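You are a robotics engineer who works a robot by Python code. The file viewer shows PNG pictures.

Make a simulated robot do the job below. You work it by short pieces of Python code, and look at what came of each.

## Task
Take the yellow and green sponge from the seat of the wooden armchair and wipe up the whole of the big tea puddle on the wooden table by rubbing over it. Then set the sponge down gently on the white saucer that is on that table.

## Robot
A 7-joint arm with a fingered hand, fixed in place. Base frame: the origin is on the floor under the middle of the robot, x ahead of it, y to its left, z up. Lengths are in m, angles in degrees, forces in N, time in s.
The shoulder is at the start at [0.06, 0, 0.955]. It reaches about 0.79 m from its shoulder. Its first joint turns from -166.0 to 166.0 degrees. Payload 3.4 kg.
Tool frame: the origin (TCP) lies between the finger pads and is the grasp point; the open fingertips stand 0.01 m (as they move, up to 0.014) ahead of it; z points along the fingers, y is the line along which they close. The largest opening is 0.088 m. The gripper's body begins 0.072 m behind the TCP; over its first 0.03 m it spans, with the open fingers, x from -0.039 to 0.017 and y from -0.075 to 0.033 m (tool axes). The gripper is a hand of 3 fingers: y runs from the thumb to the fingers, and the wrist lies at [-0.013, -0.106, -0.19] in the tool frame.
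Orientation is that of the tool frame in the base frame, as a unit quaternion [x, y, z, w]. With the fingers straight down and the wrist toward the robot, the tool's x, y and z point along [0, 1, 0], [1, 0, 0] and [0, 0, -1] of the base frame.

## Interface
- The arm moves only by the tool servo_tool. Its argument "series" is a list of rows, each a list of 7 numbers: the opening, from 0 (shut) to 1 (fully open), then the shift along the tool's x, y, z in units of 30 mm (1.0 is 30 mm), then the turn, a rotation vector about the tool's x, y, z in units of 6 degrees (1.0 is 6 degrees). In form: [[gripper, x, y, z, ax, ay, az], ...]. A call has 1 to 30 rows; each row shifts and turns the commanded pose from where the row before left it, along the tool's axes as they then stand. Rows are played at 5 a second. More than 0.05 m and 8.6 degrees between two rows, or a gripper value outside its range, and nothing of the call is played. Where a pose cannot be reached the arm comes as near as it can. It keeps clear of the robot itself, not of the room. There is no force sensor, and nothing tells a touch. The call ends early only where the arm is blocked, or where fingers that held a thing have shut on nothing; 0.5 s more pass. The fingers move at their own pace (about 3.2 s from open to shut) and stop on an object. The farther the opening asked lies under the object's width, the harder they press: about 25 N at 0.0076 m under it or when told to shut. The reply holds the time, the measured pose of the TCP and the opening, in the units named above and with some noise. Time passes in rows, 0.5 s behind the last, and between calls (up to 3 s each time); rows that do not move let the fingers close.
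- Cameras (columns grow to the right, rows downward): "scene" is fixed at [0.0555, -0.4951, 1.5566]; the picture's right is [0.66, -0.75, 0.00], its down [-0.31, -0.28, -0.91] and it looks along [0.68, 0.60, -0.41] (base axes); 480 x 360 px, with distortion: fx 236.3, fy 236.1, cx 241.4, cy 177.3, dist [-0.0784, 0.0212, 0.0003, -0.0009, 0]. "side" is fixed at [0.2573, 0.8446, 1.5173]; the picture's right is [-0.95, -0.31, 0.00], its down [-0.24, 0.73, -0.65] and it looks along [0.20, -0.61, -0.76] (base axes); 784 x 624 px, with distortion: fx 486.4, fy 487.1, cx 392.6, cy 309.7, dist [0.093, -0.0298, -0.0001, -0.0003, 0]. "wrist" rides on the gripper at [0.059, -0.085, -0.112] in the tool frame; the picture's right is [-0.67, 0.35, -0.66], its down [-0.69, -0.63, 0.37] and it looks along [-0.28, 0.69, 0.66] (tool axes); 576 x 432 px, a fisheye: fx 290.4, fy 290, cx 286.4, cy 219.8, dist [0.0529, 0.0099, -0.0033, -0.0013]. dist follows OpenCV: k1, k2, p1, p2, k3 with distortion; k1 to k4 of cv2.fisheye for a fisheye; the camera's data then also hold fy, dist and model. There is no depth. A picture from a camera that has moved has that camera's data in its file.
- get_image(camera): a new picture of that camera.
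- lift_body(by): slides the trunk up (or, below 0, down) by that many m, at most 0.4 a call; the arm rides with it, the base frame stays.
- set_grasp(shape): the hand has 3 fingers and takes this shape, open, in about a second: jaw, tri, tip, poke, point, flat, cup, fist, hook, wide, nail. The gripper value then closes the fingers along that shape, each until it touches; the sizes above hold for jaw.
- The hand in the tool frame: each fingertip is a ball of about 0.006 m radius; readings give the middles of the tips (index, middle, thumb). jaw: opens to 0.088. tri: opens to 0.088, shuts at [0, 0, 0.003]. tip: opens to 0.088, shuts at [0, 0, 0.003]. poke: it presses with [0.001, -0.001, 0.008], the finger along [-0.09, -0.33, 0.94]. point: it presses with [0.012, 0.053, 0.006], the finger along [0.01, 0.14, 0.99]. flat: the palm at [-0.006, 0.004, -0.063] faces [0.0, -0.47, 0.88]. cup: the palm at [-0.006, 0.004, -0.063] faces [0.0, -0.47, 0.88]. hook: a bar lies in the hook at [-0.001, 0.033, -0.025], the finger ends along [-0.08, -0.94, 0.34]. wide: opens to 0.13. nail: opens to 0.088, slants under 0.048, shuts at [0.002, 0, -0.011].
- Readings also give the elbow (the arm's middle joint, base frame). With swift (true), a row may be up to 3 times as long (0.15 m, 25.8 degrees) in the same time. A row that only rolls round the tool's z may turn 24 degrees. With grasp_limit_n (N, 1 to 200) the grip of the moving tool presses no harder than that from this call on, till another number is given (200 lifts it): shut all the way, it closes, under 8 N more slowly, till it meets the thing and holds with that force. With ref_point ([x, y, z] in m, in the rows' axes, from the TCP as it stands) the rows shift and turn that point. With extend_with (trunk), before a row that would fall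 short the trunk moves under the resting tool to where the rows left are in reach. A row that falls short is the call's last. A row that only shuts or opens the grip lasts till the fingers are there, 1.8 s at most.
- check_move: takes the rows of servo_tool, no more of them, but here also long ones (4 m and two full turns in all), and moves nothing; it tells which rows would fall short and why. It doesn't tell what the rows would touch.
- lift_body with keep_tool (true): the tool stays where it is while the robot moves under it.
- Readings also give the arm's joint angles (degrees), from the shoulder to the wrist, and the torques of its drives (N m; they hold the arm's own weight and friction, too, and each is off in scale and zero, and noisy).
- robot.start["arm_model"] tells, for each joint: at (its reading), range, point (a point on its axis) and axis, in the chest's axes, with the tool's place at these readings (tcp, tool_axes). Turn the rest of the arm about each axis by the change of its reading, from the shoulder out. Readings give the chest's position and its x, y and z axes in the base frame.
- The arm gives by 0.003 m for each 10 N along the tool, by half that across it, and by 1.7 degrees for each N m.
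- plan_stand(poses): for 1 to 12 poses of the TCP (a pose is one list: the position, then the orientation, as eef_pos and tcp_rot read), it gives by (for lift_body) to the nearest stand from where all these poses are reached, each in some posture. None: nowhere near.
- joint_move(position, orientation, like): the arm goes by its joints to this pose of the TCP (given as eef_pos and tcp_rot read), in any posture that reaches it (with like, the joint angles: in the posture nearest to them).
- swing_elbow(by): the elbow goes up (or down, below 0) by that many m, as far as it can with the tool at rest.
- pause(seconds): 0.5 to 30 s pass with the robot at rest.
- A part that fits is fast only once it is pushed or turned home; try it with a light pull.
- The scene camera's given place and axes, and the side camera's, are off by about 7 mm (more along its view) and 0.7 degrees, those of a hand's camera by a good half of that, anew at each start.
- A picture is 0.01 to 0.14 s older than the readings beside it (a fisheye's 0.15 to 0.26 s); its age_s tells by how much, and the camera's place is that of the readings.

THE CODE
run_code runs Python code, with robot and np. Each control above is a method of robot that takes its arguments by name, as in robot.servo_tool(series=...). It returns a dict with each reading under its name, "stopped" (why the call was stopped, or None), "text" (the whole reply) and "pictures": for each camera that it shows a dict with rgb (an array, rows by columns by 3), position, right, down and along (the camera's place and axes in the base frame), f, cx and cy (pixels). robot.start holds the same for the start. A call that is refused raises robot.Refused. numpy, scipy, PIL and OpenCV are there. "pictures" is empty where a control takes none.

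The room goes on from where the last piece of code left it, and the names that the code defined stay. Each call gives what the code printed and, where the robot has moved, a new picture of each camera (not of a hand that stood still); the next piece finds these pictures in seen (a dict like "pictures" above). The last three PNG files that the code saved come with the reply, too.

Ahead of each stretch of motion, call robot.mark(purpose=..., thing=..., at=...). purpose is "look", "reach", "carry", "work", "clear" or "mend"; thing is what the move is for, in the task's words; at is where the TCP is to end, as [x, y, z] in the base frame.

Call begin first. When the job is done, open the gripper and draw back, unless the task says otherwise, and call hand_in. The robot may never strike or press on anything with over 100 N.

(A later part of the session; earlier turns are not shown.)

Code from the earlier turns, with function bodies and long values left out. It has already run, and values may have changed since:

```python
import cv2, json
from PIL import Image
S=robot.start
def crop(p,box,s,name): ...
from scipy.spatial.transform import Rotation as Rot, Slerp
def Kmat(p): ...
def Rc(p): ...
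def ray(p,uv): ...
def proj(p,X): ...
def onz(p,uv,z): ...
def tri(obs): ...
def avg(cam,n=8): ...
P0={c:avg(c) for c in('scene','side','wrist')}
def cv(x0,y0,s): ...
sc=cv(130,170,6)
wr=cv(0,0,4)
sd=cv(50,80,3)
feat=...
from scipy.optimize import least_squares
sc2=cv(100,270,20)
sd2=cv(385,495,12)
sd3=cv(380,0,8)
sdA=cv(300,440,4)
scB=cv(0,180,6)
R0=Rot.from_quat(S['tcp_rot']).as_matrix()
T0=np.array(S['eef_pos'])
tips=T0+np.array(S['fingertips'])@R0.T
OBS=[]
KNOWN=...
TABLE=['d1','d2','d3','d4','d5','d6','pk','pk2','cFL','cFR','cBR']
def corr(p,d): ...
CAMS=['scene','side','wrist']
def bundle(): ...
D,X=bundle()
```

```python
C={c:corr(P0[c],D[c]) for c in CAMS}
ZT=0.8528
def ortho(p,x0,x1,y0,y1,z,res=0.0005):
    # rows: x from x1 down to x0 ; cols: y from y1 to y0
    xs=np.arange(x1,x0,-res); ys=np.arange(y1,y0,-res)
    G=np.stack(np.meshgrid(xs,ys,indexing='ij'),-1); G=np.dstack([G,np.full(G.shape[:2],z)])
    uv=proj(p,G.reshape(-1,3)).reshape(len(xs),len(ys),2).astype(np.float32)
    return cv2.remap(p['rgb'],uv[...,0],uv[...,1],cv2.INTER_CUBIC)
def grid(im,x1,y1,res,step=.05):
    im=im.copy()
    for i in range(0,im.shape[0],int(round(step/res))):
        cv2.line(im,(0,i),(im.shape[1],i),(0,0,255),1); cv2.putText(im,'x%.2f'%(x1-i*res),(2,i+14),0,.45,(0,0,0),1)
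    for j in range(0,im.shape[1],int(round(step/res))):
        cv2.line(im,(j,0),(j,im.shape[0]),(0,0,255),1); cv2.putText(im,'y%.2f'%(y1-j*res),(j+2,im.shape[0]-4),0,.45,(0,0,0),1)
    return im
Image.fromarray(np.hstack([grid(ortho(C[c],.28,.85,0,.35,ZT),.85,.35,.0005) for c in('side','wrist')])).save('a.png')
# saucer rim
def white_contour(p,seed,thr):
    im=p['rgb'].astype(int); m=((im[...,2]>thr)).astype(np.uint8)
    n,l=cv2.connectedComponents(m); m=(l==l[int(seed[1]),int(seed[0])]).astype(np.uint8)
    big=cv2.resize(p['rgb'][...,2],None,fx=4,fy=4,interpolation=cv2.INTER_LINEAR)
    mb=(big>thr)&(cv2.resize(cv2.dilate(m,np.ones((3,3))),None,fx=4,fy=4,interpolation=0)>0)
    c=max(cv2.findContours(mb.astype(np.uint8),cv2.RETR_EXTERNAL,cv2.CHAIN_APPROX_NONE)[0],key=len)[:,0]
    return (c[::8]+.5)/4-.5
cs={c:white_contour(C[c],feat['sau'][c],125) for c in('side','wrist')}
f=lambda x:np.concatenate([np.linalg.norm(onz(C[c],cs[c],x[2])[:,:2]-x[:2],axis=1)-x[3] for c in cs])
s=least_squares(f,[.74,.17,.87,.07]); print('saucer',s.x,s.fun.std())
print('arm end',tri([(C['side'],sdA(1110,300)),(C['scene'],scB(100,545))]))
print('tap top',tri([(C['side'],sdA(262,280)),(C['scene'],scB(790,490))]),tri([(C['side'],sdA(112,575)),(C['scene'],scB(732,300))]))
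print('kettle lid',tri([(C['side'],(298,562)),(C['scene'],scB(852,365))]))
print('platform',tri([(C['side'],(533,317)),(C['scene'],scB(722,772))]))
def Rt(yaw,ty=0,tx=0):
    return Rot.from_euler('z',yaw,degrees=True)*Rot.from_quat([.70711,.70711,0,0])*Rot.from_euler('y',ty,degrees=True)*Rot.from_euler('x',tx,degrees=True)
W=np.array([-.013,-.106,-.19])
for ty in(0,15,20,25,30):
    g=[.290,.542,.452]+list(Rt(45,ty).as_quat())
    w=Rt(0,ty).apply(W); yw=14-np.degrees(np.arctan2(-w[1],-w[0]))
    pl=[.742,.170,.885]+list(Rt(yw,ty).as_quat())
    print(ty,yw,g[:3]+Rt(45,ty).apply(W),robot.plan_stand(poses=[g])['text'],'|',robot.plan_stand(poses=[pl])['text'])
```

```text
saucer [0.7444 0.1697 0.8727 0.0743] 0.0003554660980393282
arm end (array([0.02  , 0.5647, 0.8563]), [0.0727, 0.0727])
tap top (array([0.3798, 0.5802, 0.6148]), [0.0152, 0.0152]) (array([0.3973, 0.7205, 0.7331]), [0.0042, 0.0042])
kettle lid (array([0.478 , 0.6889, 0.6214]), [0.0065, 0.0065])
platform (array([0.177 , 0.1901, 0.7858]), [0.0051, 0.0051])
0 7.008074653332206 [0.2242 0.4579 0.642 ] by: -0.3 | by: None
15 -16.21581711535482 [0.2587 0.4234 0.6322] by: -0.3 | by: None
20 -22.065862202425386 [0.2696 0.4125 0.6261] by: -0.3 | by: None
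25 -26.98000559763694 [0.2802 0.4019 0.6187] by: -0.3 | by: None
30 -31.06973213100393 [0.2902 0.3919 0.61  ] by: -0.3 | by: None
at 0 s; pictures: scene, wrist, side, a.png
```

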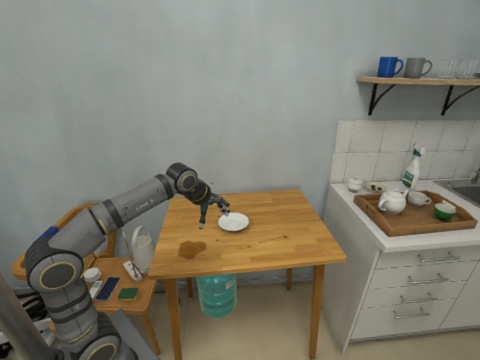

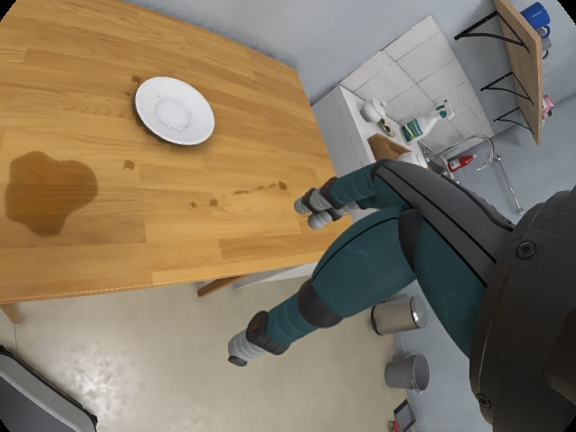

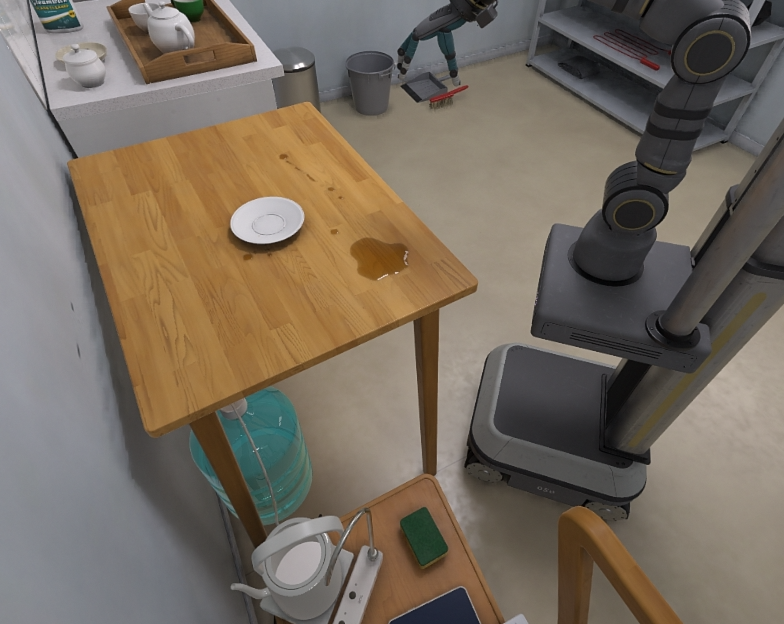

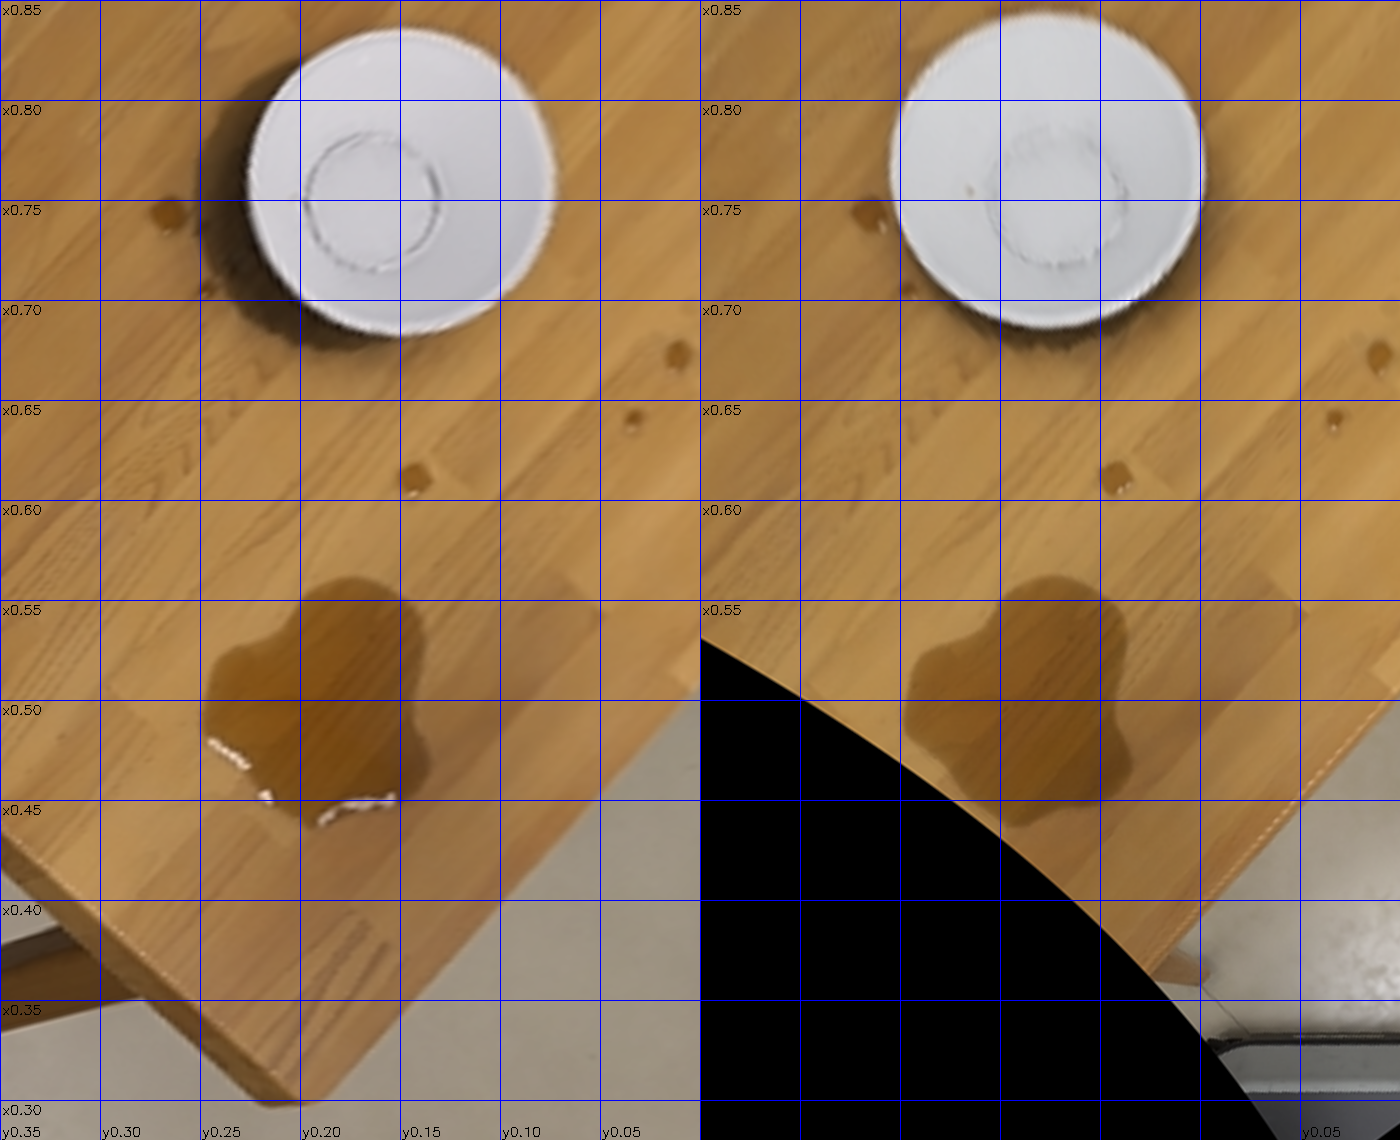

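```python
for z in(.6,.65,.7,.75,.8,.9,1.0):
    x=onz(C['side'],[sdA(1110,300),(670,620),(572,620)],z); print(z,x.round(3).tolist(),proj(C['scene'],x[0]), onz(C['scene'],scB(100,545),z))
crop(P0['scene'],(0,190,130,360),7,'a.png')
def rows_between(p0,r0,p1,r1,n,g):
    out=[];sl=Slerp([0,1],Rot.concatenate([r0,r1]));pp,rp=np.array(p0,float),r0
    for i in range(1,n+1):
        p=np.array(p0)+(np.array(p1)-p0)*i/n;r=sl(i/n)
        out.append([g]+list(rp.inv().apply(p-pp)/.03)+list((rp.inv()*r).as_rotvec(degrees=True)/6));pp,rp=p,r
    return [[float(v) for v in r] for r in out]
r0=Rot.from_quat(S['tcp_rot'])
for ty,tx in((0,0),(20,0),(25,0),(30,0),(35,0),(40,0),(0,10),(0,15),(0,20),(0,25),(20,5),(20,10)):
    w=Rt(0,ty,tx).apply(W); yw=14-np.degrees(np.arctan2(-w[1],-w[0]))
    r=Rt(yw,ty,tx);p=np.array([.744,.170,.885]); wp=p+r.apply(W)
    print(ty,tx,round(yw),wp,np.hypot(wp[0]-.06,wp[1]).round(3),robot.plan_stand(poses=[list(p)+list(r.as_quat())])['text'],robot.check_move(series=rows_between(T0,r0,p,r,12,1))['text'])
```

```text
0.6 [[0.033, 0.462, 0.6], [-0.111, 0.576, 0.6], [0.032, 0.626, 0.6]] [[ 71.8485 318.2559]] [[-0.0955  0.9924  0.6   ]]
0.65 [[0.045, 0.482, 0.65], [-0.091, 0.59, 0.65], [0.044, 0.638, 0.65]] [[ 69.54   305.8471]] [[-0.0873  0.9143  0.65  ]]
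0.7 [[0.057, 0.503, 0.7], [-0.071, 0.605, 0.7], [0.056, 0.65, 0.7]] [[ 67.2459 293.3517]] [[-0.0791  0.8363  0.7   ]]
0.75 [[0.069, 0.524, 0.75], [-0.051, 0.62, 0.75], [0.068, 0.662, 0.75]] [[ 64.9748 280.7711]] [[-0.0709  0.7582  0.75  ]]
0.8 [[0.081, 0.545, 0.8], [-0.031, 0.634, 0.8], [0.08, 0.674, 0.8]] [[ 62.7346 268.1091]] [[-0.0627  0.6801  0.8   ]]
0.9 [[0.105, 0.587, 0.9], [0.008, 0.664, 0.9], [0.104, 0.697, 0.9]] [[ 58.375  242.5686]] [[-0.0464  0.524   0.9   ]]
1.0 [[0.129, 0.629, 1.0], [0.048, 0.693, 1.0], [0.128, 0.721, 1.0]] [[ 54.2146 216.8036]] [[-0.03    0.3679  1.    ]]
0 0 7 [0.6404 0.1442 1.075 ] 0.598 by: None would fall short: row 11, 12 (row 11: the arm is stretched; short by 0.02 m and 0.0 degrees; no clear posture reaches the last pose from here; it does with the tool turned by [4.0, -30.0, 0.0] degrees about the base axes; with extend_with the robot looks for a place from which the rows are in reach)
fingertips at the last pose, as now bent (base frame): [[0.792, 0.18, 0.883], [0.795, 0.166, 0.882], [0.694, 0.163, 0.884]]
20 0 -22 [0.6168 0.1383 1.0591] 0.574 by: None would fall short: row 12 (row 12: the arm is stretched; short by 0.011 m and 1.0 degrees; the last pose is in reach with the trunk moved by 0.05 m; with extend_with the robot looks for a place from which the rows are in reach)
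fingertips at the last pose, as now bent (base frame): [[0.791, 0.155, 0.885], [0.787, 0.143, 0.879], [0.698, 0.188, 0.884]]
25 0 -27 [0.6078 0.136  1.0517] 0.564 by: None every row is in reach
fingertips at the last pose, as now bent (base frame): [[0.79, 0.151, 0.885], [0.785, 0.14, 0.879], [0.699, 0.192, 0.884]]
30 0 -31 [0.5984 0.1337 1.043 ] 0.555 by: None every row is in reach
fingertips at the last pose, as now bent (base frame): [[0.789, 0.148, 0.886], [0.783, 0.137, 0.878], [0.701, 0.195, 0.885]]
35 0 -34 [0.5889 0.1313 1.0332] 0.545 by: 0.1 every row is in reach
fingertips at the last pose, as now bent (base frame): [[0.788, 0.145, 0.887], [0.782, 0.136, 0.878], [0.703, 0.197, 0.885]]
40 0 -37 [0.5797 0.129  1.0222] 0.535 by: 0.0 every row is in reach
fingertips at the last pose, as now bent (base frame): [[0.786, 0.143, 0.887], [0.781, 0.134, 0.877], [0.704, 0.199, 0.884]]
0 10 4 [0.6736 0.1524 1.0905] 0.632 by: None would fall short: row 10, 11, 12 (row 10: the arm is stretched; short by 0.034 m and 1.0 degrees; no clear posture reaches the last pose from here; with extend_with the robot looks for a place from which the rows are in reach)
fingertips at the last pose, as now bent (base frame): [[0.791, 0.177, 0.875], [0.793, 0.163, 0.874], [0.695, 0.165, 0.893]]
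0 15 0 [0.6908 0.1567 1.096 ] 0.65 by: None would fall short: row 9, 10, 11, 12 (row 9: the arm is stretched; short by 0.024 m and 1.0 degrees; no clear posture reaches the last pose from here; with extend_with the robot looks for a place from which the rows are in reach)
fingertips at the last pose, as now bent (base frame): [[0.791, 0.174, 0.871], [0.792, 0.16, 0.869], [0.696, 0.168, 0.897]]
0 20 -7 [0.7081 0.1611 1.0998] 0.668 by: None would fall short: row 8, 9, 10, 11, 12 (row 8: the arm is stretched; short by 0.007 m and 0.0 degrees; no clear posture reaches the last pose from here; with extend_with the robot looks for a place from which the rows are in reach)
fingertips at the last pose, as now bent (base frame): [[0.79, 0.169, 0.867], [0.789, 0.155, 0.865], [0.697, 0.174, 0.901]]
0 25 -25 [0.7242 0.1651 1.102 ] 0.684 by: None would fall short: row 8, 9, 10, 11, 12 (row 8: the arm is stretched; short by 0.023 m and 2.0 degrees; no clear posture reaches the last pose from here; with extend_with the robot looks for a place from which the rows are in reach)
fingertips at the last pose, as now bent (base frame): [[0.785, 0.155, 0.863], [0.78, 0.142, 0.861], [0.703, 0.188, 0.905]]
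20 5 -28 [0.6278 0.141  1.0671] 0.585 by: None would fall short: row 12 (row 12: the arm is stretched; short by 0.031 m and 2.0 degrees; no clear posture reaches the last pose from here; it does with the tool turned by [10.0, -27.0, -9.0] degrees about the base axes; with extend_with the robot looks for a place from which the rows are in reach)
fingertips at the last pose, as now bent (base frame): [[0.79, 0.152, 0.881], [0.785, 0.14, 0.875], [0.699, 0.191, 0.888]]
20 10 -35 [0.6381 0.1436 1.0737] 0.596 by: None would fall short: row 11, 12 (row 11: the arm is stretched; short by 0.016 m and 2.0 degrees; no clear posture reaches the last pose from here; it does with the tool turned by [6.0, -27.0, -11.0] degrees about the base axes; with extend_with the robot looks for a place from which the rows are in reach)
fingertips at the last pose, as now bent (base frame): [[0.788, 0.148, 0.877], [0.781, 0.137, 0.871], [0.702, 0.195, 0.893]]
at 0 s; pictures: scene, wrist, side, a.png
```

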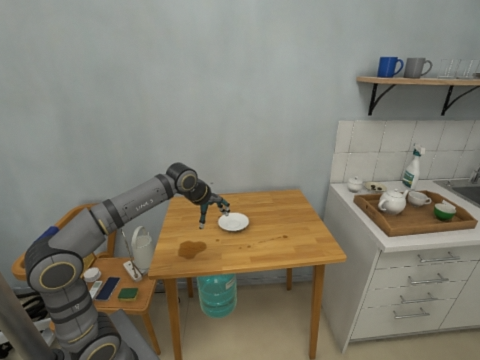

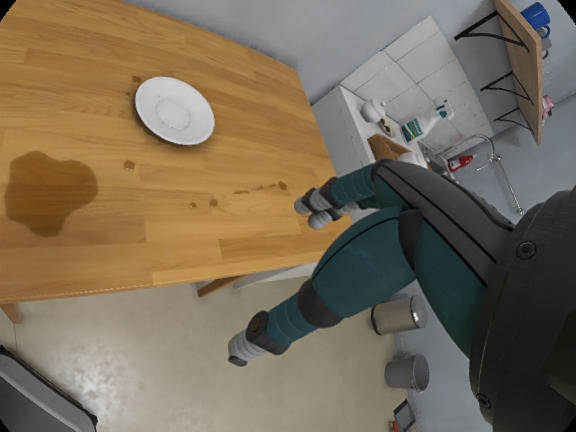

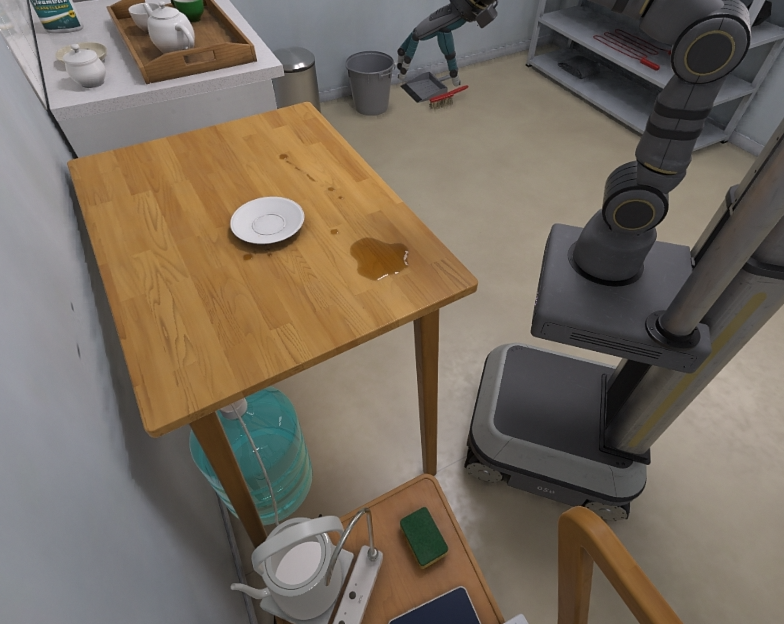

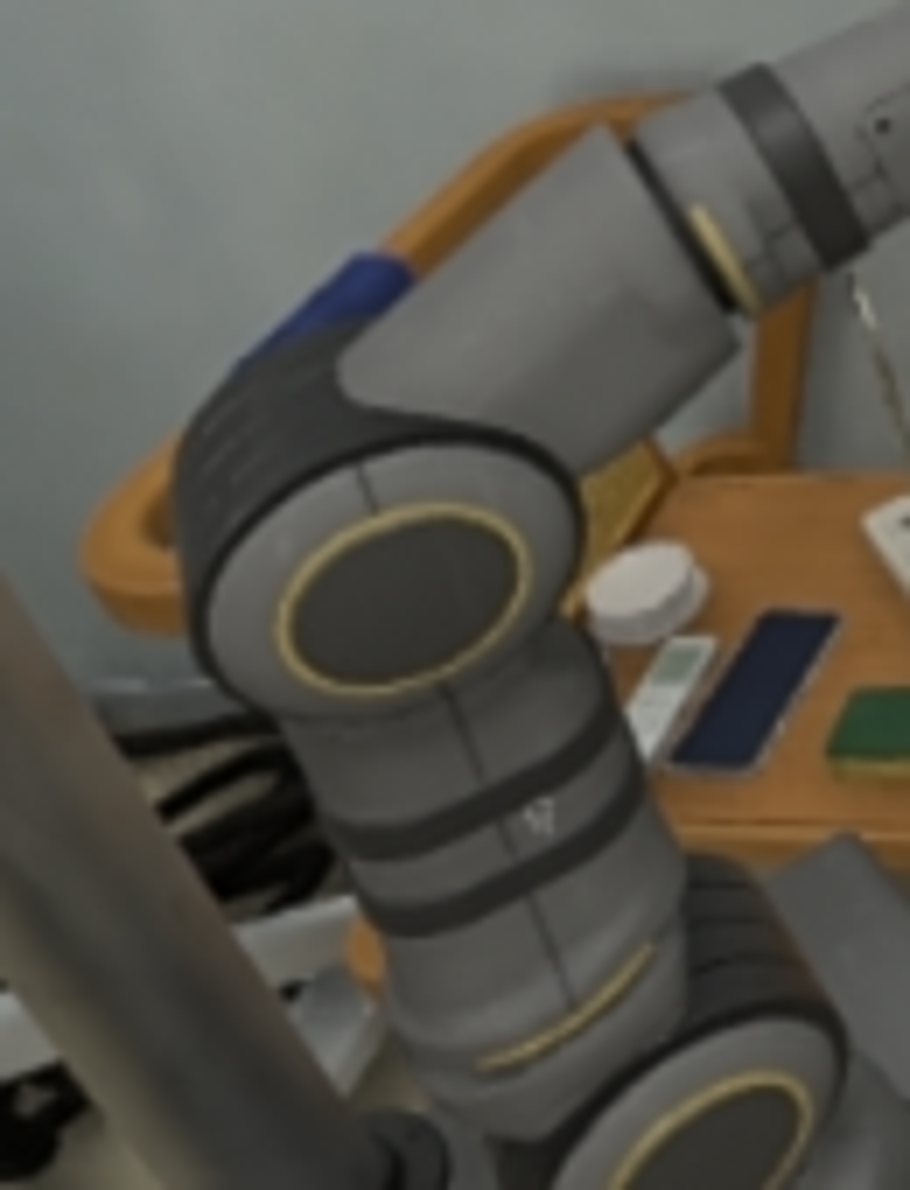

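```python
from scipy.interpolate import CubicSpline, PchipInterpolator
AM=S['arm_model']
def fk(q,chest):
    R=np.eye(3);t=np.zeros(3);pts=[];axs=[]
    for i in range(7):
        a=np.array(AM['axis'][i]);a=a/np.linalg.norm(a);p=np.array(AM['point'][i])
        pts.append(R@p+t+chest);axs.append(R@a)
        Ri=Rot.from_rotvec(a*np.radians(q[i]-AM['at'][i])).as_matrix()
        t=R@(p-Ri@p)+t;R=R@Ri
    return R@np.array(AM['tcp'])+t+chest,R@np.array(AM['tool_axes']).T,np.array(pts),np.array(axs)
def to_rows(p0,r0,poses):
    out=[];pp,rp=np.array(p0,float),r0
    for p,r,g in poses:
        p=np.array(p,float)
        out.append([float(v) for v in [g]+list(rp.inv().apply(p-pp)/.03)+list((rp.inv()*r).as_rotvec(degrees=True)/6)]);pp,rp=p,r
    return out
def ease(n,a=3,b=3):
    v=np.ones(n)
    for i in range(a): v[i]=min(v[i],(i+1)/(a+1))
    for i in range(b): v[n-1-i]=min(v[n-1-i],(i+1)/(b+1))
    return np.cumsum(v)/v.sum()
def curve(pts,ra,rb,n,ga,gb=None,a=3,b=3,rspan=(0,1)):
    pts=np.array(pts,float);d=np.r_[0,np.cumsum(np.linalg.norm(np.diff(pts,axis=0),axis=1))];d/=d[-1]
    sp=PchipInterpolator(d,pts);sl=Slerp([0,1],Rot.concatenate([ra,rb]));gb=ga if gb is None else gb
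    return [(sp(min(s,1)),sl(float(np.clip((s-rspan[0])/(rspan[1]-rspan[0]),0,1))),float(np.clip(ga+(gb-ga)*s,0,1))) for s in ease(n,a,b)]
def show(r):
    print({k:r[k] for k in('stopped','time_s','eef_pos','tcp_rot','width','fingertips','joint angles','joint torques','elbow','chest position')})
TY=28
cs_=np.array([X[k] for k in('s1','s2','s3','s4')]);print(cs_.mean(0),np.degrees(np.arctan2(*((cs_[2]+cs_[3]-cs_[0]-cs_[1])[[1,0]]))))
RG=Rt(44.7,TY)
poses=curve([T0,[.47,.17,1.09],[.40,.37,1.02],[.32,.49,.935],[.288,.532,.86]],r0,RG,21,1.0)
rows=to_rows(T0,r0,poses)
print(np.linalg.norm(np.array(rows)[:,1:4],axis=1).max()*.03)
print(robot.check_move(series=rows))
```

```text
[0.2903 0.5418 0.4646] 134.86784743874546
0.03852074009051445
{'stopped': None, 'text': 'every row is in reach\nfingertips at the last pose, as now bent (base frame): [[0.319, 0.569, 0.861], [0.328, 0.561, 0.854], [0.252, 0.496, 0.86]]', 'every row is in reach': '', 'fingertips at the last pose, as now bent (base frame)': [[0.319, 0.569, 0.861], [0.328, 0.561, 0.854], [0.252, 0.496, 0.86]], 'pictures': {}}
at 0 s; pictures: scene, wrist, side
```

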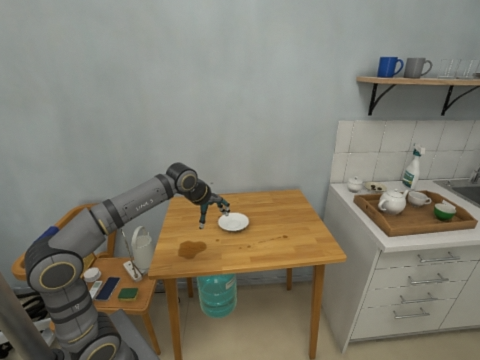

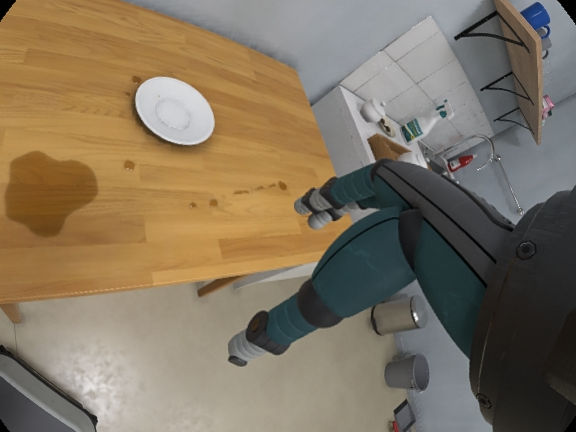

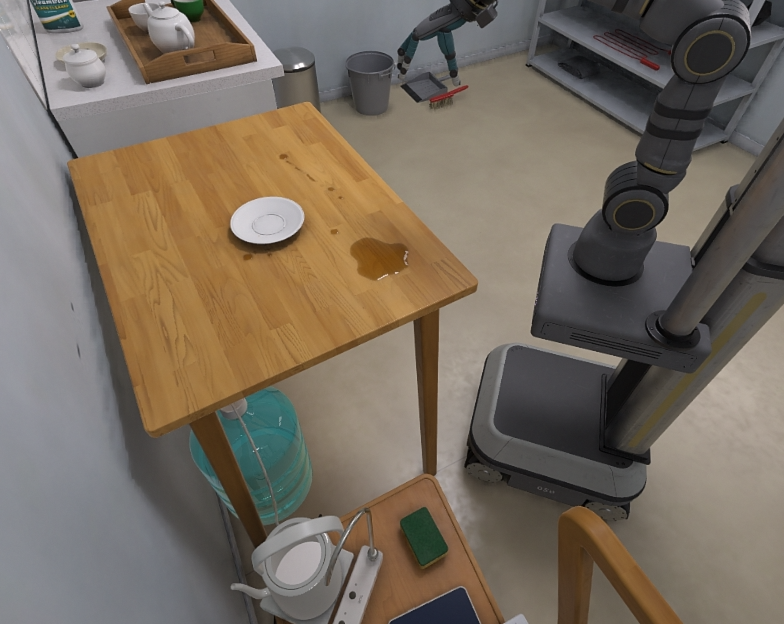

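```python
LOG=[]
cmd=[T0.copy(),r0]
def go(poses,**kw):
    r=robot.servo_tool(series=to_rows(cmd[0],cmd[1],poses),**kw)
    cmd[0],cmd[1]=np.array(poses[-1][0],float),poses[-1][1]
    LOG.append(r);show(r)
    print('err',np.array(r['eef_pos'])-cmd[0],(Rot.from_quat(r['tcp_rot'])*cmd[1].inv()).as_rotvec(degrees=True))
    if r['stopped']: print(r['text'])
    return r
robot.mark(purpose='reach',thing='yellow and green sponge',at=[.290,.542,.455])
r=go(poses)
```

```text
{'stopped': None, 'time_s': 5.2, 'eef_pos': [0.2871, 0.5298, 0.8601], 'tcp_rot': [0.377, 0.894, 0.093, -0.223], 'width': 0.0878, 'fingertips': [[0.0058, 0.0491, 0.0015], [-0.0083, 0.0503, 0.0026], [0.0, -0.0502, 0.001]], 'joint angles': [-38.0, 33.8, 28.5, 91.6, -4.6, 14.6, 25.3], 'joint torques': [0.05, -7.24, 1.69, -5.89, 0.1, -0.48, -0.02], 'elbow': [0.1839, 0.115, 1.1529], 'chest position': [-0.0005, 0.0002, 0.9545]}
err [-0.0009 -0.0022  0.0001] [-0.098   0.053  -0.4038]
at 5 s; pictures: scene, wrist, side
```

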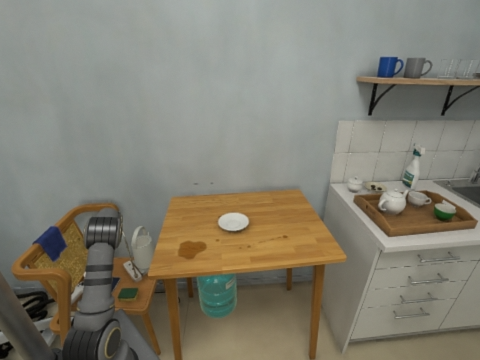

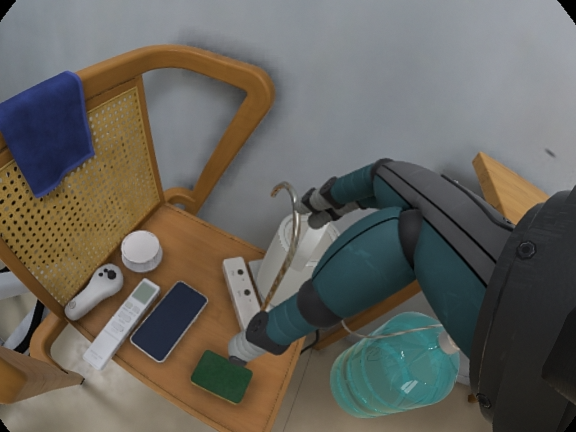

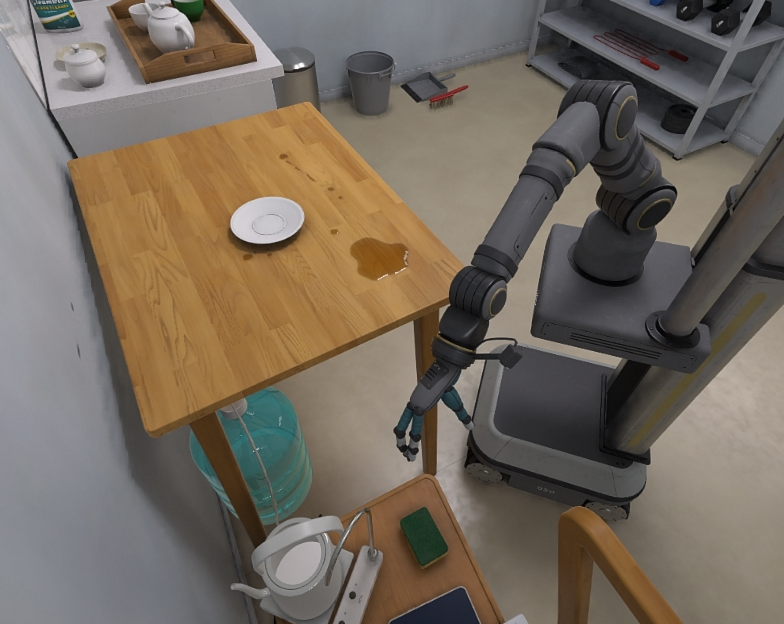

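```python
def avg2(cam,n=8):
    rs=[robot.get_image(camera=cam) for _ in range(n)]
    ims=[x['pictures'][cam] for x in rs]
    p=dict(ims[-1]); p['rgb']=np.mean([i['rgb'].astype(float) for i in ims],0).round().astype(np.uint8)
    for k in('position','right','down','along'): p[k]=np.mean([i[k] for i in ims],0)
    return p,rs
P1={}
for c in CAMS: P1[c],rs=avg2(c)
print({k:v for k,v in rs[-1].items() if k!='pictures'})
print([x['pictures']['wrist']['position'] for x in rs])
crop(P1['wrist'],(100,160,340,432),5,'a.png')
crop(P1['side'],(300,360,520,624),5,'b.png')
crop(P1['scene'],(0,190,170,360),7,'c.png')
```

```text
{'stopped': None, 'text': 'taken', 'taken': ''}
[array([0.2268, 0.47  , 0.9884]), array([0.2268, 0.47  , 0.9884]), array([0.2268, 0.47  , 0.9884]), array([0.2268, 0.47  , 0.9884]), array([0.2268, 0.47  , 0.9884]), array([0.2268, 0.47  , 0.9884]), array([0.2268, 0.47  , 0.9884]), array([0.2268, 0.47  , 0.9884])]
at 5 s; pictures: a.png, b.png, c.png
```

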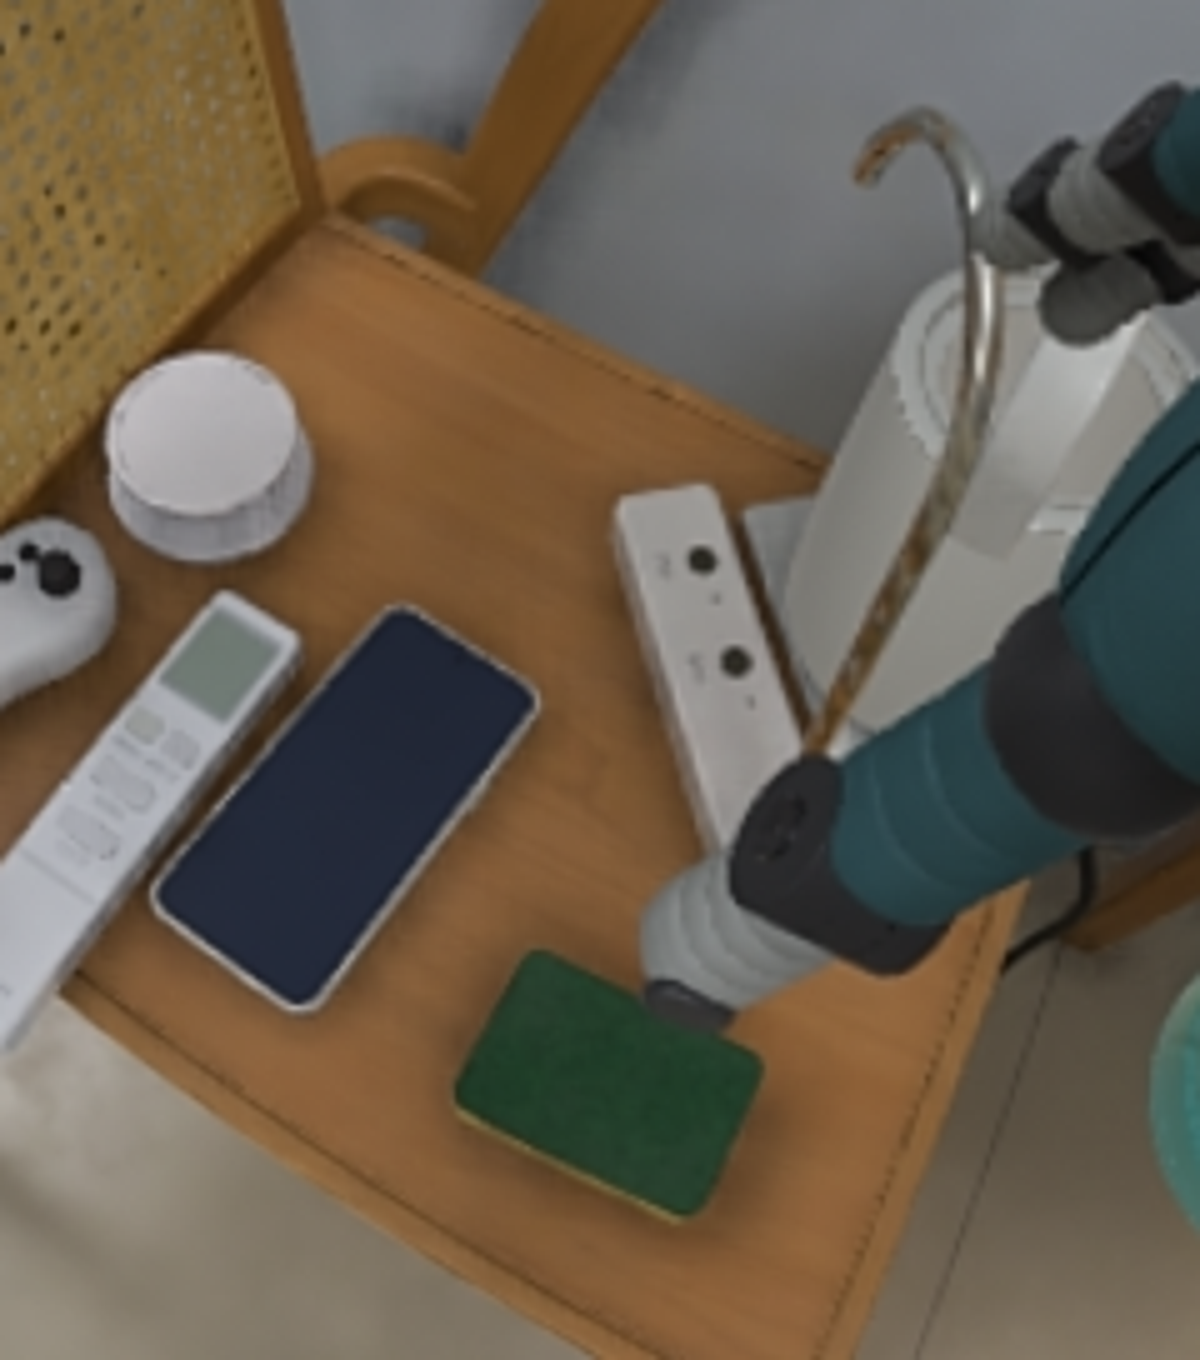

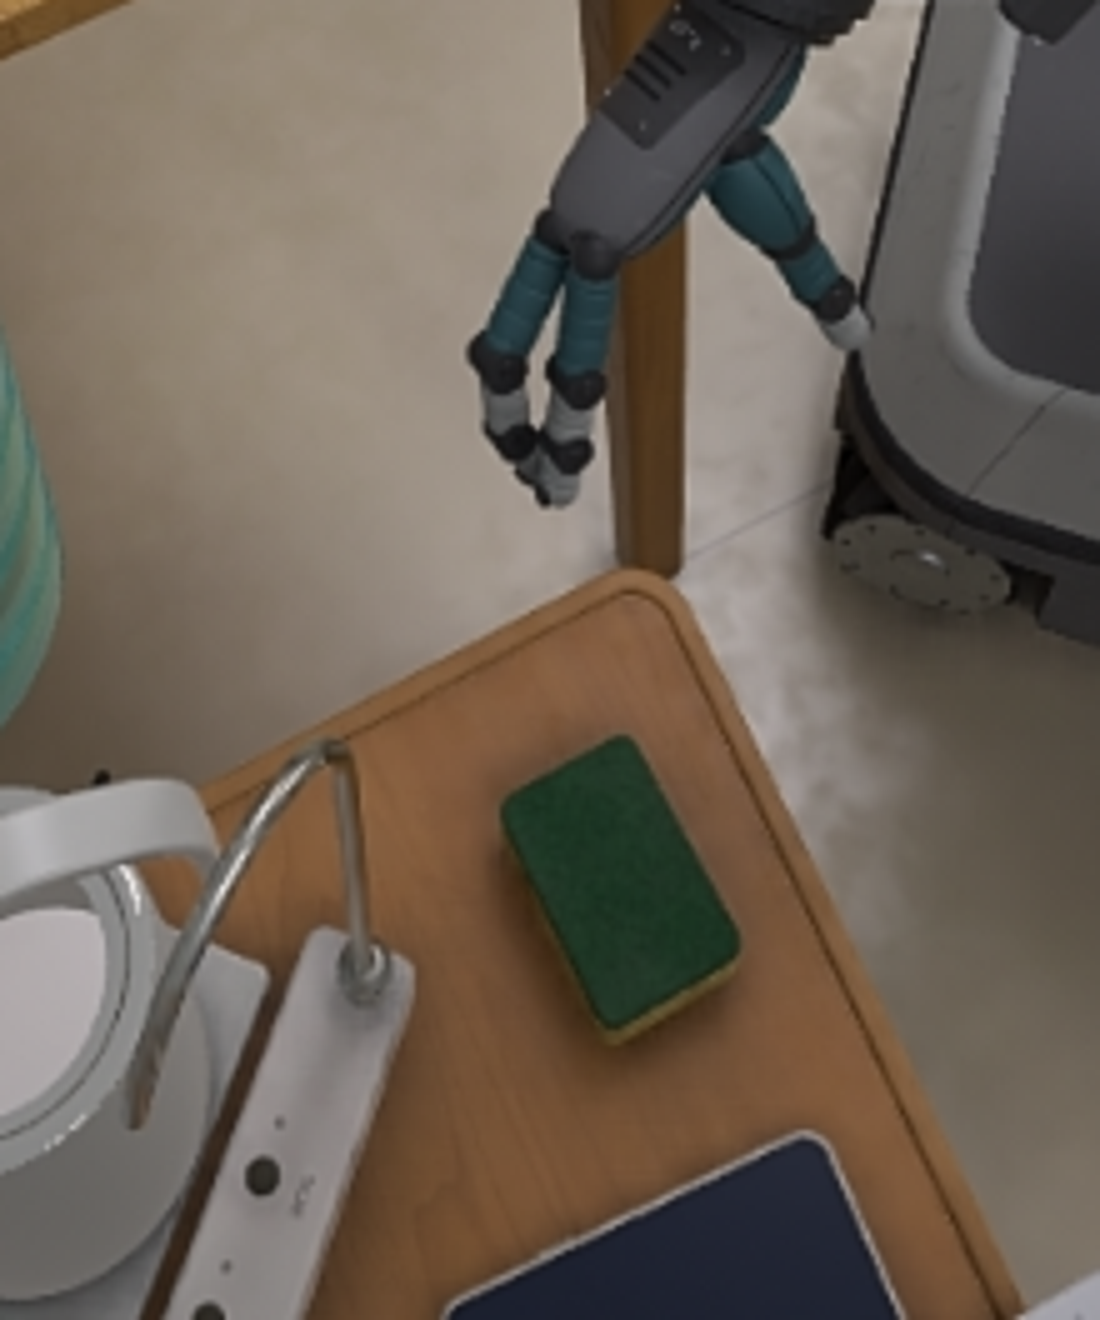

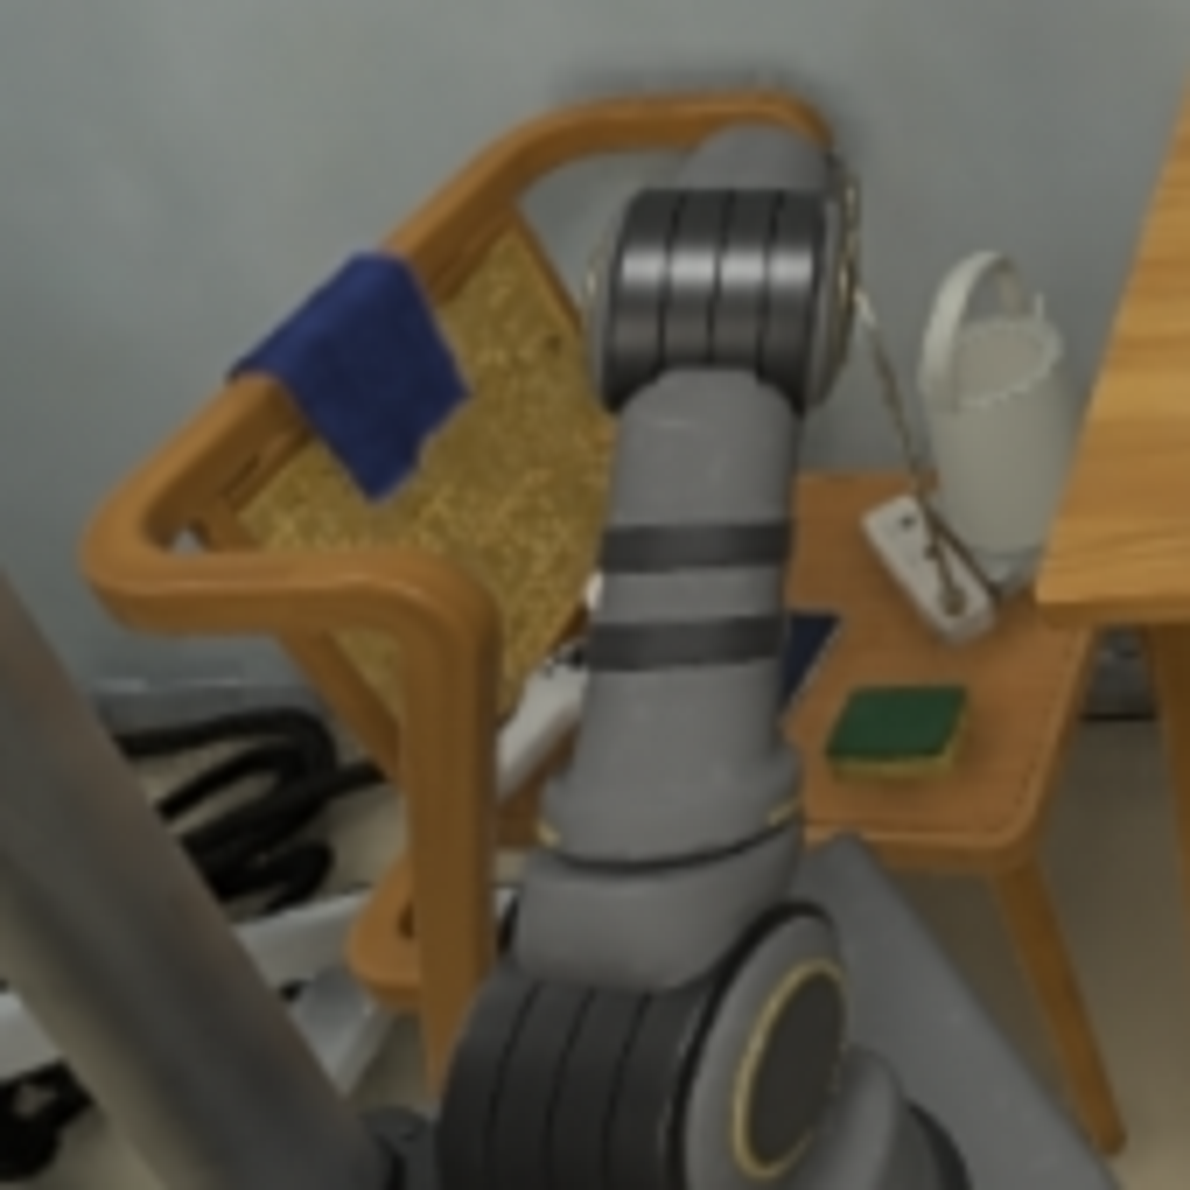

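```python
w1=cv(100,160,5); s1=cv(300,360,5); c1=cv(0,190,7)
for k,uv in dict(s1=w1(771,1060),s2=w1(696,1227),s3=w1(447,1100),s4=w1(532,943),tab=w1(304,1020)).items(): OBS.append((k,P1['wrist'],'wrist',uv,.8))
for k,a,b in(('b1',w1(736,662),s1(262,1177)),('b1d',w1(750,702),s1(280,1123)),('b2d',w1(715,598),s1(227,1267))):
    OBS.append((k,P1['wrist'],'wrist',a,.4));OBS.append((k,P1['side'],'side',b,.4))
def pose(r): return np.array(r['eef_pos']),Rot.from_quat(r['tcp_rot'])
def tipsof(r): p,R=pose(r); return p+R.apply(r['fingertips'])
t1=tipsof(r); print(proj(corr(P1['side'],D['side']),t1),s1(560,490),s1(853,335))
KNOWN+=[(t1[0],P1['side'],'side',s1(560,490),.7),(t1[2],P1['side'],'side',s1(853,335),.7)]
D,X=bundle()
for c in D: print(c,D[c][:3],np.degrees(D[c][3:]))
for n in X: print(n,X[n])
C1={c:corr(P1[c],D[c]) for c in CAMS}
print('armrest',tri([(C1['side'],sdA(1110,300)),(C1['scene'],c1(450,590))]))
# spout: match along curves
ws=np.array([w1(*a) for a in[(818,745),(860,665),(915,560),(960,460),(985,350),(980,240),(960,160),(925,120),(865,175)]])
ss=np.array([s1(*a) for a in[(365,970),(352,860),(340,770),(325,752),(280,795),(230,875),(185,960),(150,1060),(138,1120)]])
ssd=np.vstack([np.linspace(ss[i],ss[i+1],30) for i in range(len(ss)-1)])
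for w in ws:
    cand=sorted([(tri([(C1['wrist'],w),(C1['side'],s)])) for s in ssd],key=lambda t:t[1][0]); print(cand[0],proj(C1['scene'],cand[0][0]))
ch=np.array(r['chest position']); q=np.array(r['joint angles']); f=fk(q,ch); print(f[0],f[2])
```

```text
[[411.1562 459.3498]
 [406.3593 454.6232]
 [469.2602 427.6155]] (411.5, 457.5) (470.1, 426.5)
cost 12.156200470105372 161 3.038886559449523
scene [0.0037 0.0024 0.0014] [-0.5712  0.0318  0.4837]
side [ 0.0018  0.0008 -0.0069] [-0.0058  0.0554  0.3374]
wrist [-0.0015 -0.0001 -0.0033] [-0.4492  0.0505  0.0164]
b1 [0.3892 0.6862 0.4689]
b1d [0.3888 0.6681 0.4688]
b2d [0.3911 0.7159 0.4689]
cBR [1.291  0.1083 0.8514]
cFL [0.2932 0.1941 0.8514]
cFR [ 0.8838 -0.3417  0.8514]
d1 [0.6113 0.1427 0.8516]
d2 [0.6411 0.0327 0.8515]
d3 [0.6732 0.0103 0.8515]
d4 [ 0.8312 -0.0731  0.8515]
d5 [0.7445 0.2654 0.8514]
d6 [0.7067 0.2467 0.8514]
pk [0.5148 0.0142 0.8514]
pk2 [ 0.6281 -0.0332  0.8514]
s1 [0.3461 0.5345 0.4641]
s2 [0.3005 0.4885 0.4641]
s3 [0.2349 0.5557 0.4641]
s4 [0.2795 0.6007 0.4642]
sau [0.7455 0.1702 0.8573]
seatc [0.3118 0.4178 0.4298]
tab [0.1938 0.6005 0.4434]
tap [0.3745 0.6124 0.4729]
armrest (array([0.0753, 0.5385, 0.7774]), [0.0002, 0.0002])
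(array([0.3747, 0.6114, 0.5637]), [0.0002, 0.0002]) [[132.3316 264.1768]]
(array([0.3749, 0.6115, 0.6225]), [0.0, 0.0]) [[130.0465 256.3037]]
(array([0.3753, 0.6114, 0.6832]), [0.0, 0.0]) [[127.6512 247.8245]]
(array([0.377 , 0.6146, 0.7238]), [0.0, 0.0]) [[125.9941 241.532 ]]
(array([0.3818, 0.6293, 0.7461]), [0.0012, 0.0012]) [[124.7202 236.6142]]
(array([0.3802, 0.6423, 0.7697]), [0.0001, 0.0001]) [[122.3511 232.1936]]
(array([0.3847, 0.6642, 0.7724]), [0.0, 0.0]) [[121.3105 229.7098]]
(array([0.3576, 0.6461, 0.8057]), [0.0001, 0.0001]) [[116.2801 228.3718]]
(array([0.3983, 0.7177, 0.7112]), [0.0, 0.0]) [[122.0741 233.3989]]
[0.2877 0.5287 0.8618] [[ 0.0599 -0.0002  0.8013]
 [ 0.06   -0.0003  0.9548]
 [ 0.0943  0.0264  1.0198]
 [ 0.1839  0.117   1.1544]
 [ 0.2259  0.2107  1.1316]
 [ 0.2827  0.383   1.0235]
 [ 0.2943  0.4312  0.9741]]
at 5 s; pictures: none, as the robot has not moved
```

```python
def swivel(pts):
    s,e,w=pts[1],pts[3],pts[5];u=(w-s)/np.linalg.norm(w-s);up=np.array([0,0,1.])-u[2]*u;up/=np.linalg.norm(up);left=np.cross(up,u)
    return np.degrees(np.arctan2((e-s)@left,(e-s)@up))
def ik(p,R,ch,sw,q0):
    def res(q):
        f=fk(q,ch);return np.r_[(f[0]-p)*1000,Rot.from_matrix(f[1]@R.as_matrix().T).as_rotvec(degrees=True),(swivel(f[2])-sw)*.3]
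    rg=np.array(AM['range']);s=least_squares(res,q0,bounds=(rg[:,0],rg[:,1]));return s.x,s.cost
c0=X['cFL'];e1=(X['cFR']-c0);L1=np.linalg.norm(e1);e1/=L1;e2=np.cross([0,0,1],e1)
def dtable(Pn):
    d=np.atleast_2d(Pn)-c0;a=np.c_[d@e1,d@e2,d[:,2]]
    return np.linalg.norm(a-np.clip(a,[0,0,-.1],[L1,.6,0]),axis=1)
def clear(q,ch):
    f=fk(q,ch);p=f[2];return [round(float(dtable(np.linspace(a,b,20)).min()),3) for a,b in((p[1],p[3]),(p[3],p[5]),(p[5],f[0]))]
print(swivel(f[2]))
for dz in(-.2,-.25,-.3):
  for sw in(-15,0,10,20):
    qq,c=ik(np.array([.290,.545,.454]),RG,ch+[0,0,dz],sw,q);print(dz,sw,qq.round(),round(c,3),fk(qq,ch+[0,0,dz])[2][3],clear(qq,ch+[0,0,dz]))
pm=np.array([.287,.540,.78])
qm,c=ik(pm,RG,ch,12,q);print(qm,[fk(q+(qm-q)*s,ch)[0] for s in(.25,.5,.75)],[clear(qm,ch+[0,0,dz]) for dz in(0,-.05,-.1,-.15,-.2,-.25)])
```

```text
-15.624701600102428
-0.2 -15 [-49.  64.  16.  81. -33.  -7.  50.] 0.0 [0.216  0.1931 0.84  ] [0.077, 0.073, 0.198]
-0.2 0 [-61.  62.  -0.  81. -57. -14.  86.] 0.0 [0.1811 0.2145 0.8451] [0.114, 0.108, 0.198]
-0.2 10 [-68.  63. -11.  81. -59. -19.  97.] 0.0 [0.1569 0.2274 0.8428] [0.14, 0.129, 0.198]
-0.2 20 [-76.  65. -21.  81. -59. -24. 106.] 0.0 [0.1327 0.2387 0.836 ] [0.167, 0.147, 0.198]
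-0.25 -15 [-47.  56.  18.  85. -50.  -3.  68.] 0.0 [0.2105 0.1788 0.8241] [0.084, 0.073, 0.198]
-0.25 0 [-61.  54.  -0.  85. -73. -12. 102.] 0.0 [0.1735 0.2009 0.8297] [0.12, 0.108, 0.198]
-0.25 10 [-70.  55. -12.  85. -72. -18. 110.] 0.0 [0.148  0.2147 0.8272] [0.147, 0.129, 0.198]
-0.25 20 [-78.  57. -24.  85. -70. -24. 116.] 0.0 [0.1229 0.2273 0.8198] [0.173, 0.147, 0.198]
-0.3 -15 [-46.  49.  20.  88.  25.   3.  -6.] 0.0 [0.2029 0.1629 0.8028] [0.095, 0.075, 0.198]
-0.3 0 [-61.  47.  -0.  88.  82.  11. -52.] 0.0 [0.1646 0.1851 0.8086] [0.129, 0.108, 0.198]
-0.3 10 [-71.  48. -14.  88.  91.  18. -54.] 0.0 [0.1385 0.1996 0.806 ] [0.155, 0.128, 0.198]
-0.3 20 [-80.  50. -26.  88.  98.  24. -52.] 0.0 [0.1131 0.2132 0.7983] [0.181, 0.147, 0.198]
[-73.9492  43.4985 -17.6499  90.1858  86.3631  19.5591 -47.0353] [array([0.2774, 0.5243, 0.8224]), array([0.2725, 0.524 , 0.7949]), array([0.2756, 0.5291, 0.7802])] [[0.291, 0.169, 0.169], [0.259, 0.148, 0.148], [0.23, 0.141, 0.143], [0.203, 0.135, 0.143], [0.181, 0.131, 0.143], [0.168, 0.131, 0.155]]
at 5 s; pictures: none, as the robot has not moved
```

```python
pm=np.array([.289,.543,.81])
qm,c=ik(pm,RG,ch,5,q);print(qm)
r=robot.joint_move(position=pm.tolist(),orientation=RG.as_quat().tolist(),like=qm.tolist());show(r);LOG.append(r)
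q=np.array(r['joint angles']);ch=np.array(r['chest position'])
cl=min(min(clear(q,ch+[0,0,dz])) for dz in np.linspace(0,-.3,13));print('clear',cl)
if cl>.10 and np.linalg.norm(np.array(r['eef_pos'])-pm)<.008:
    r=robot.lift_body(by=-.30);show(r);LOG.append(r)
cmd[0],cmd[1]=pose(r)
```

```text
[-66.5817  39.2645  -7.9914  88.9681  64.8668  16.6386 -30.4572]
{'stopped': None, 'time_s': 7.0, 'eef_pos': [0.2898, 0.5428, 0.8099], 'tcp_rot': [0.373, 0.895, 0.095, -0.223], 'width': 0.0878, 'fingertips': [[0.0058, 0.0491, 0.0015], [-0.0083, 0.0503, 0.0026], [0.0, -0.0502, 0.001]], 'joint angles': [-64.5, 38.6, -5.5, 89.5, 63.1, 15.7, -29.9], 'joint torques': [-0.5, -8.97, -0.32, -5.54, 0.12, -0.09, 0.07], 'elbow': [0.1452, 0.1682, 1.1378], 'chest position': [-0.0006, 0.0003, 0.9541]}
clear 0.113
{'stopped': None, 'time_s': 11.2, 'eef_pos': [0.2893, 0.5429, 0.5115], 'tcp_rot': [0.373, 0.896, 0.094, -0.223], 'width': 0.0878, 'fingertips': [[0.0058, 0.0491, 0.0015], [-0.0083, 0.0503, 0.0026], [0.0, -0.0502, 0.001]], 'joint angles': [-64.4, 38.6, -5.3, 89.4, 62.4, 15.7, -29.4], 'joint torques': [-0.1, -8.28, -0.13, -6.05, 0.29, -0.21, -0.03], 'elbow': [0.1444, 0.1722, 0.8379], 'chest position': [-0.0008, 0.0014, 0.6551]}
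at 11 s; pictures: scene, wrist, side
```

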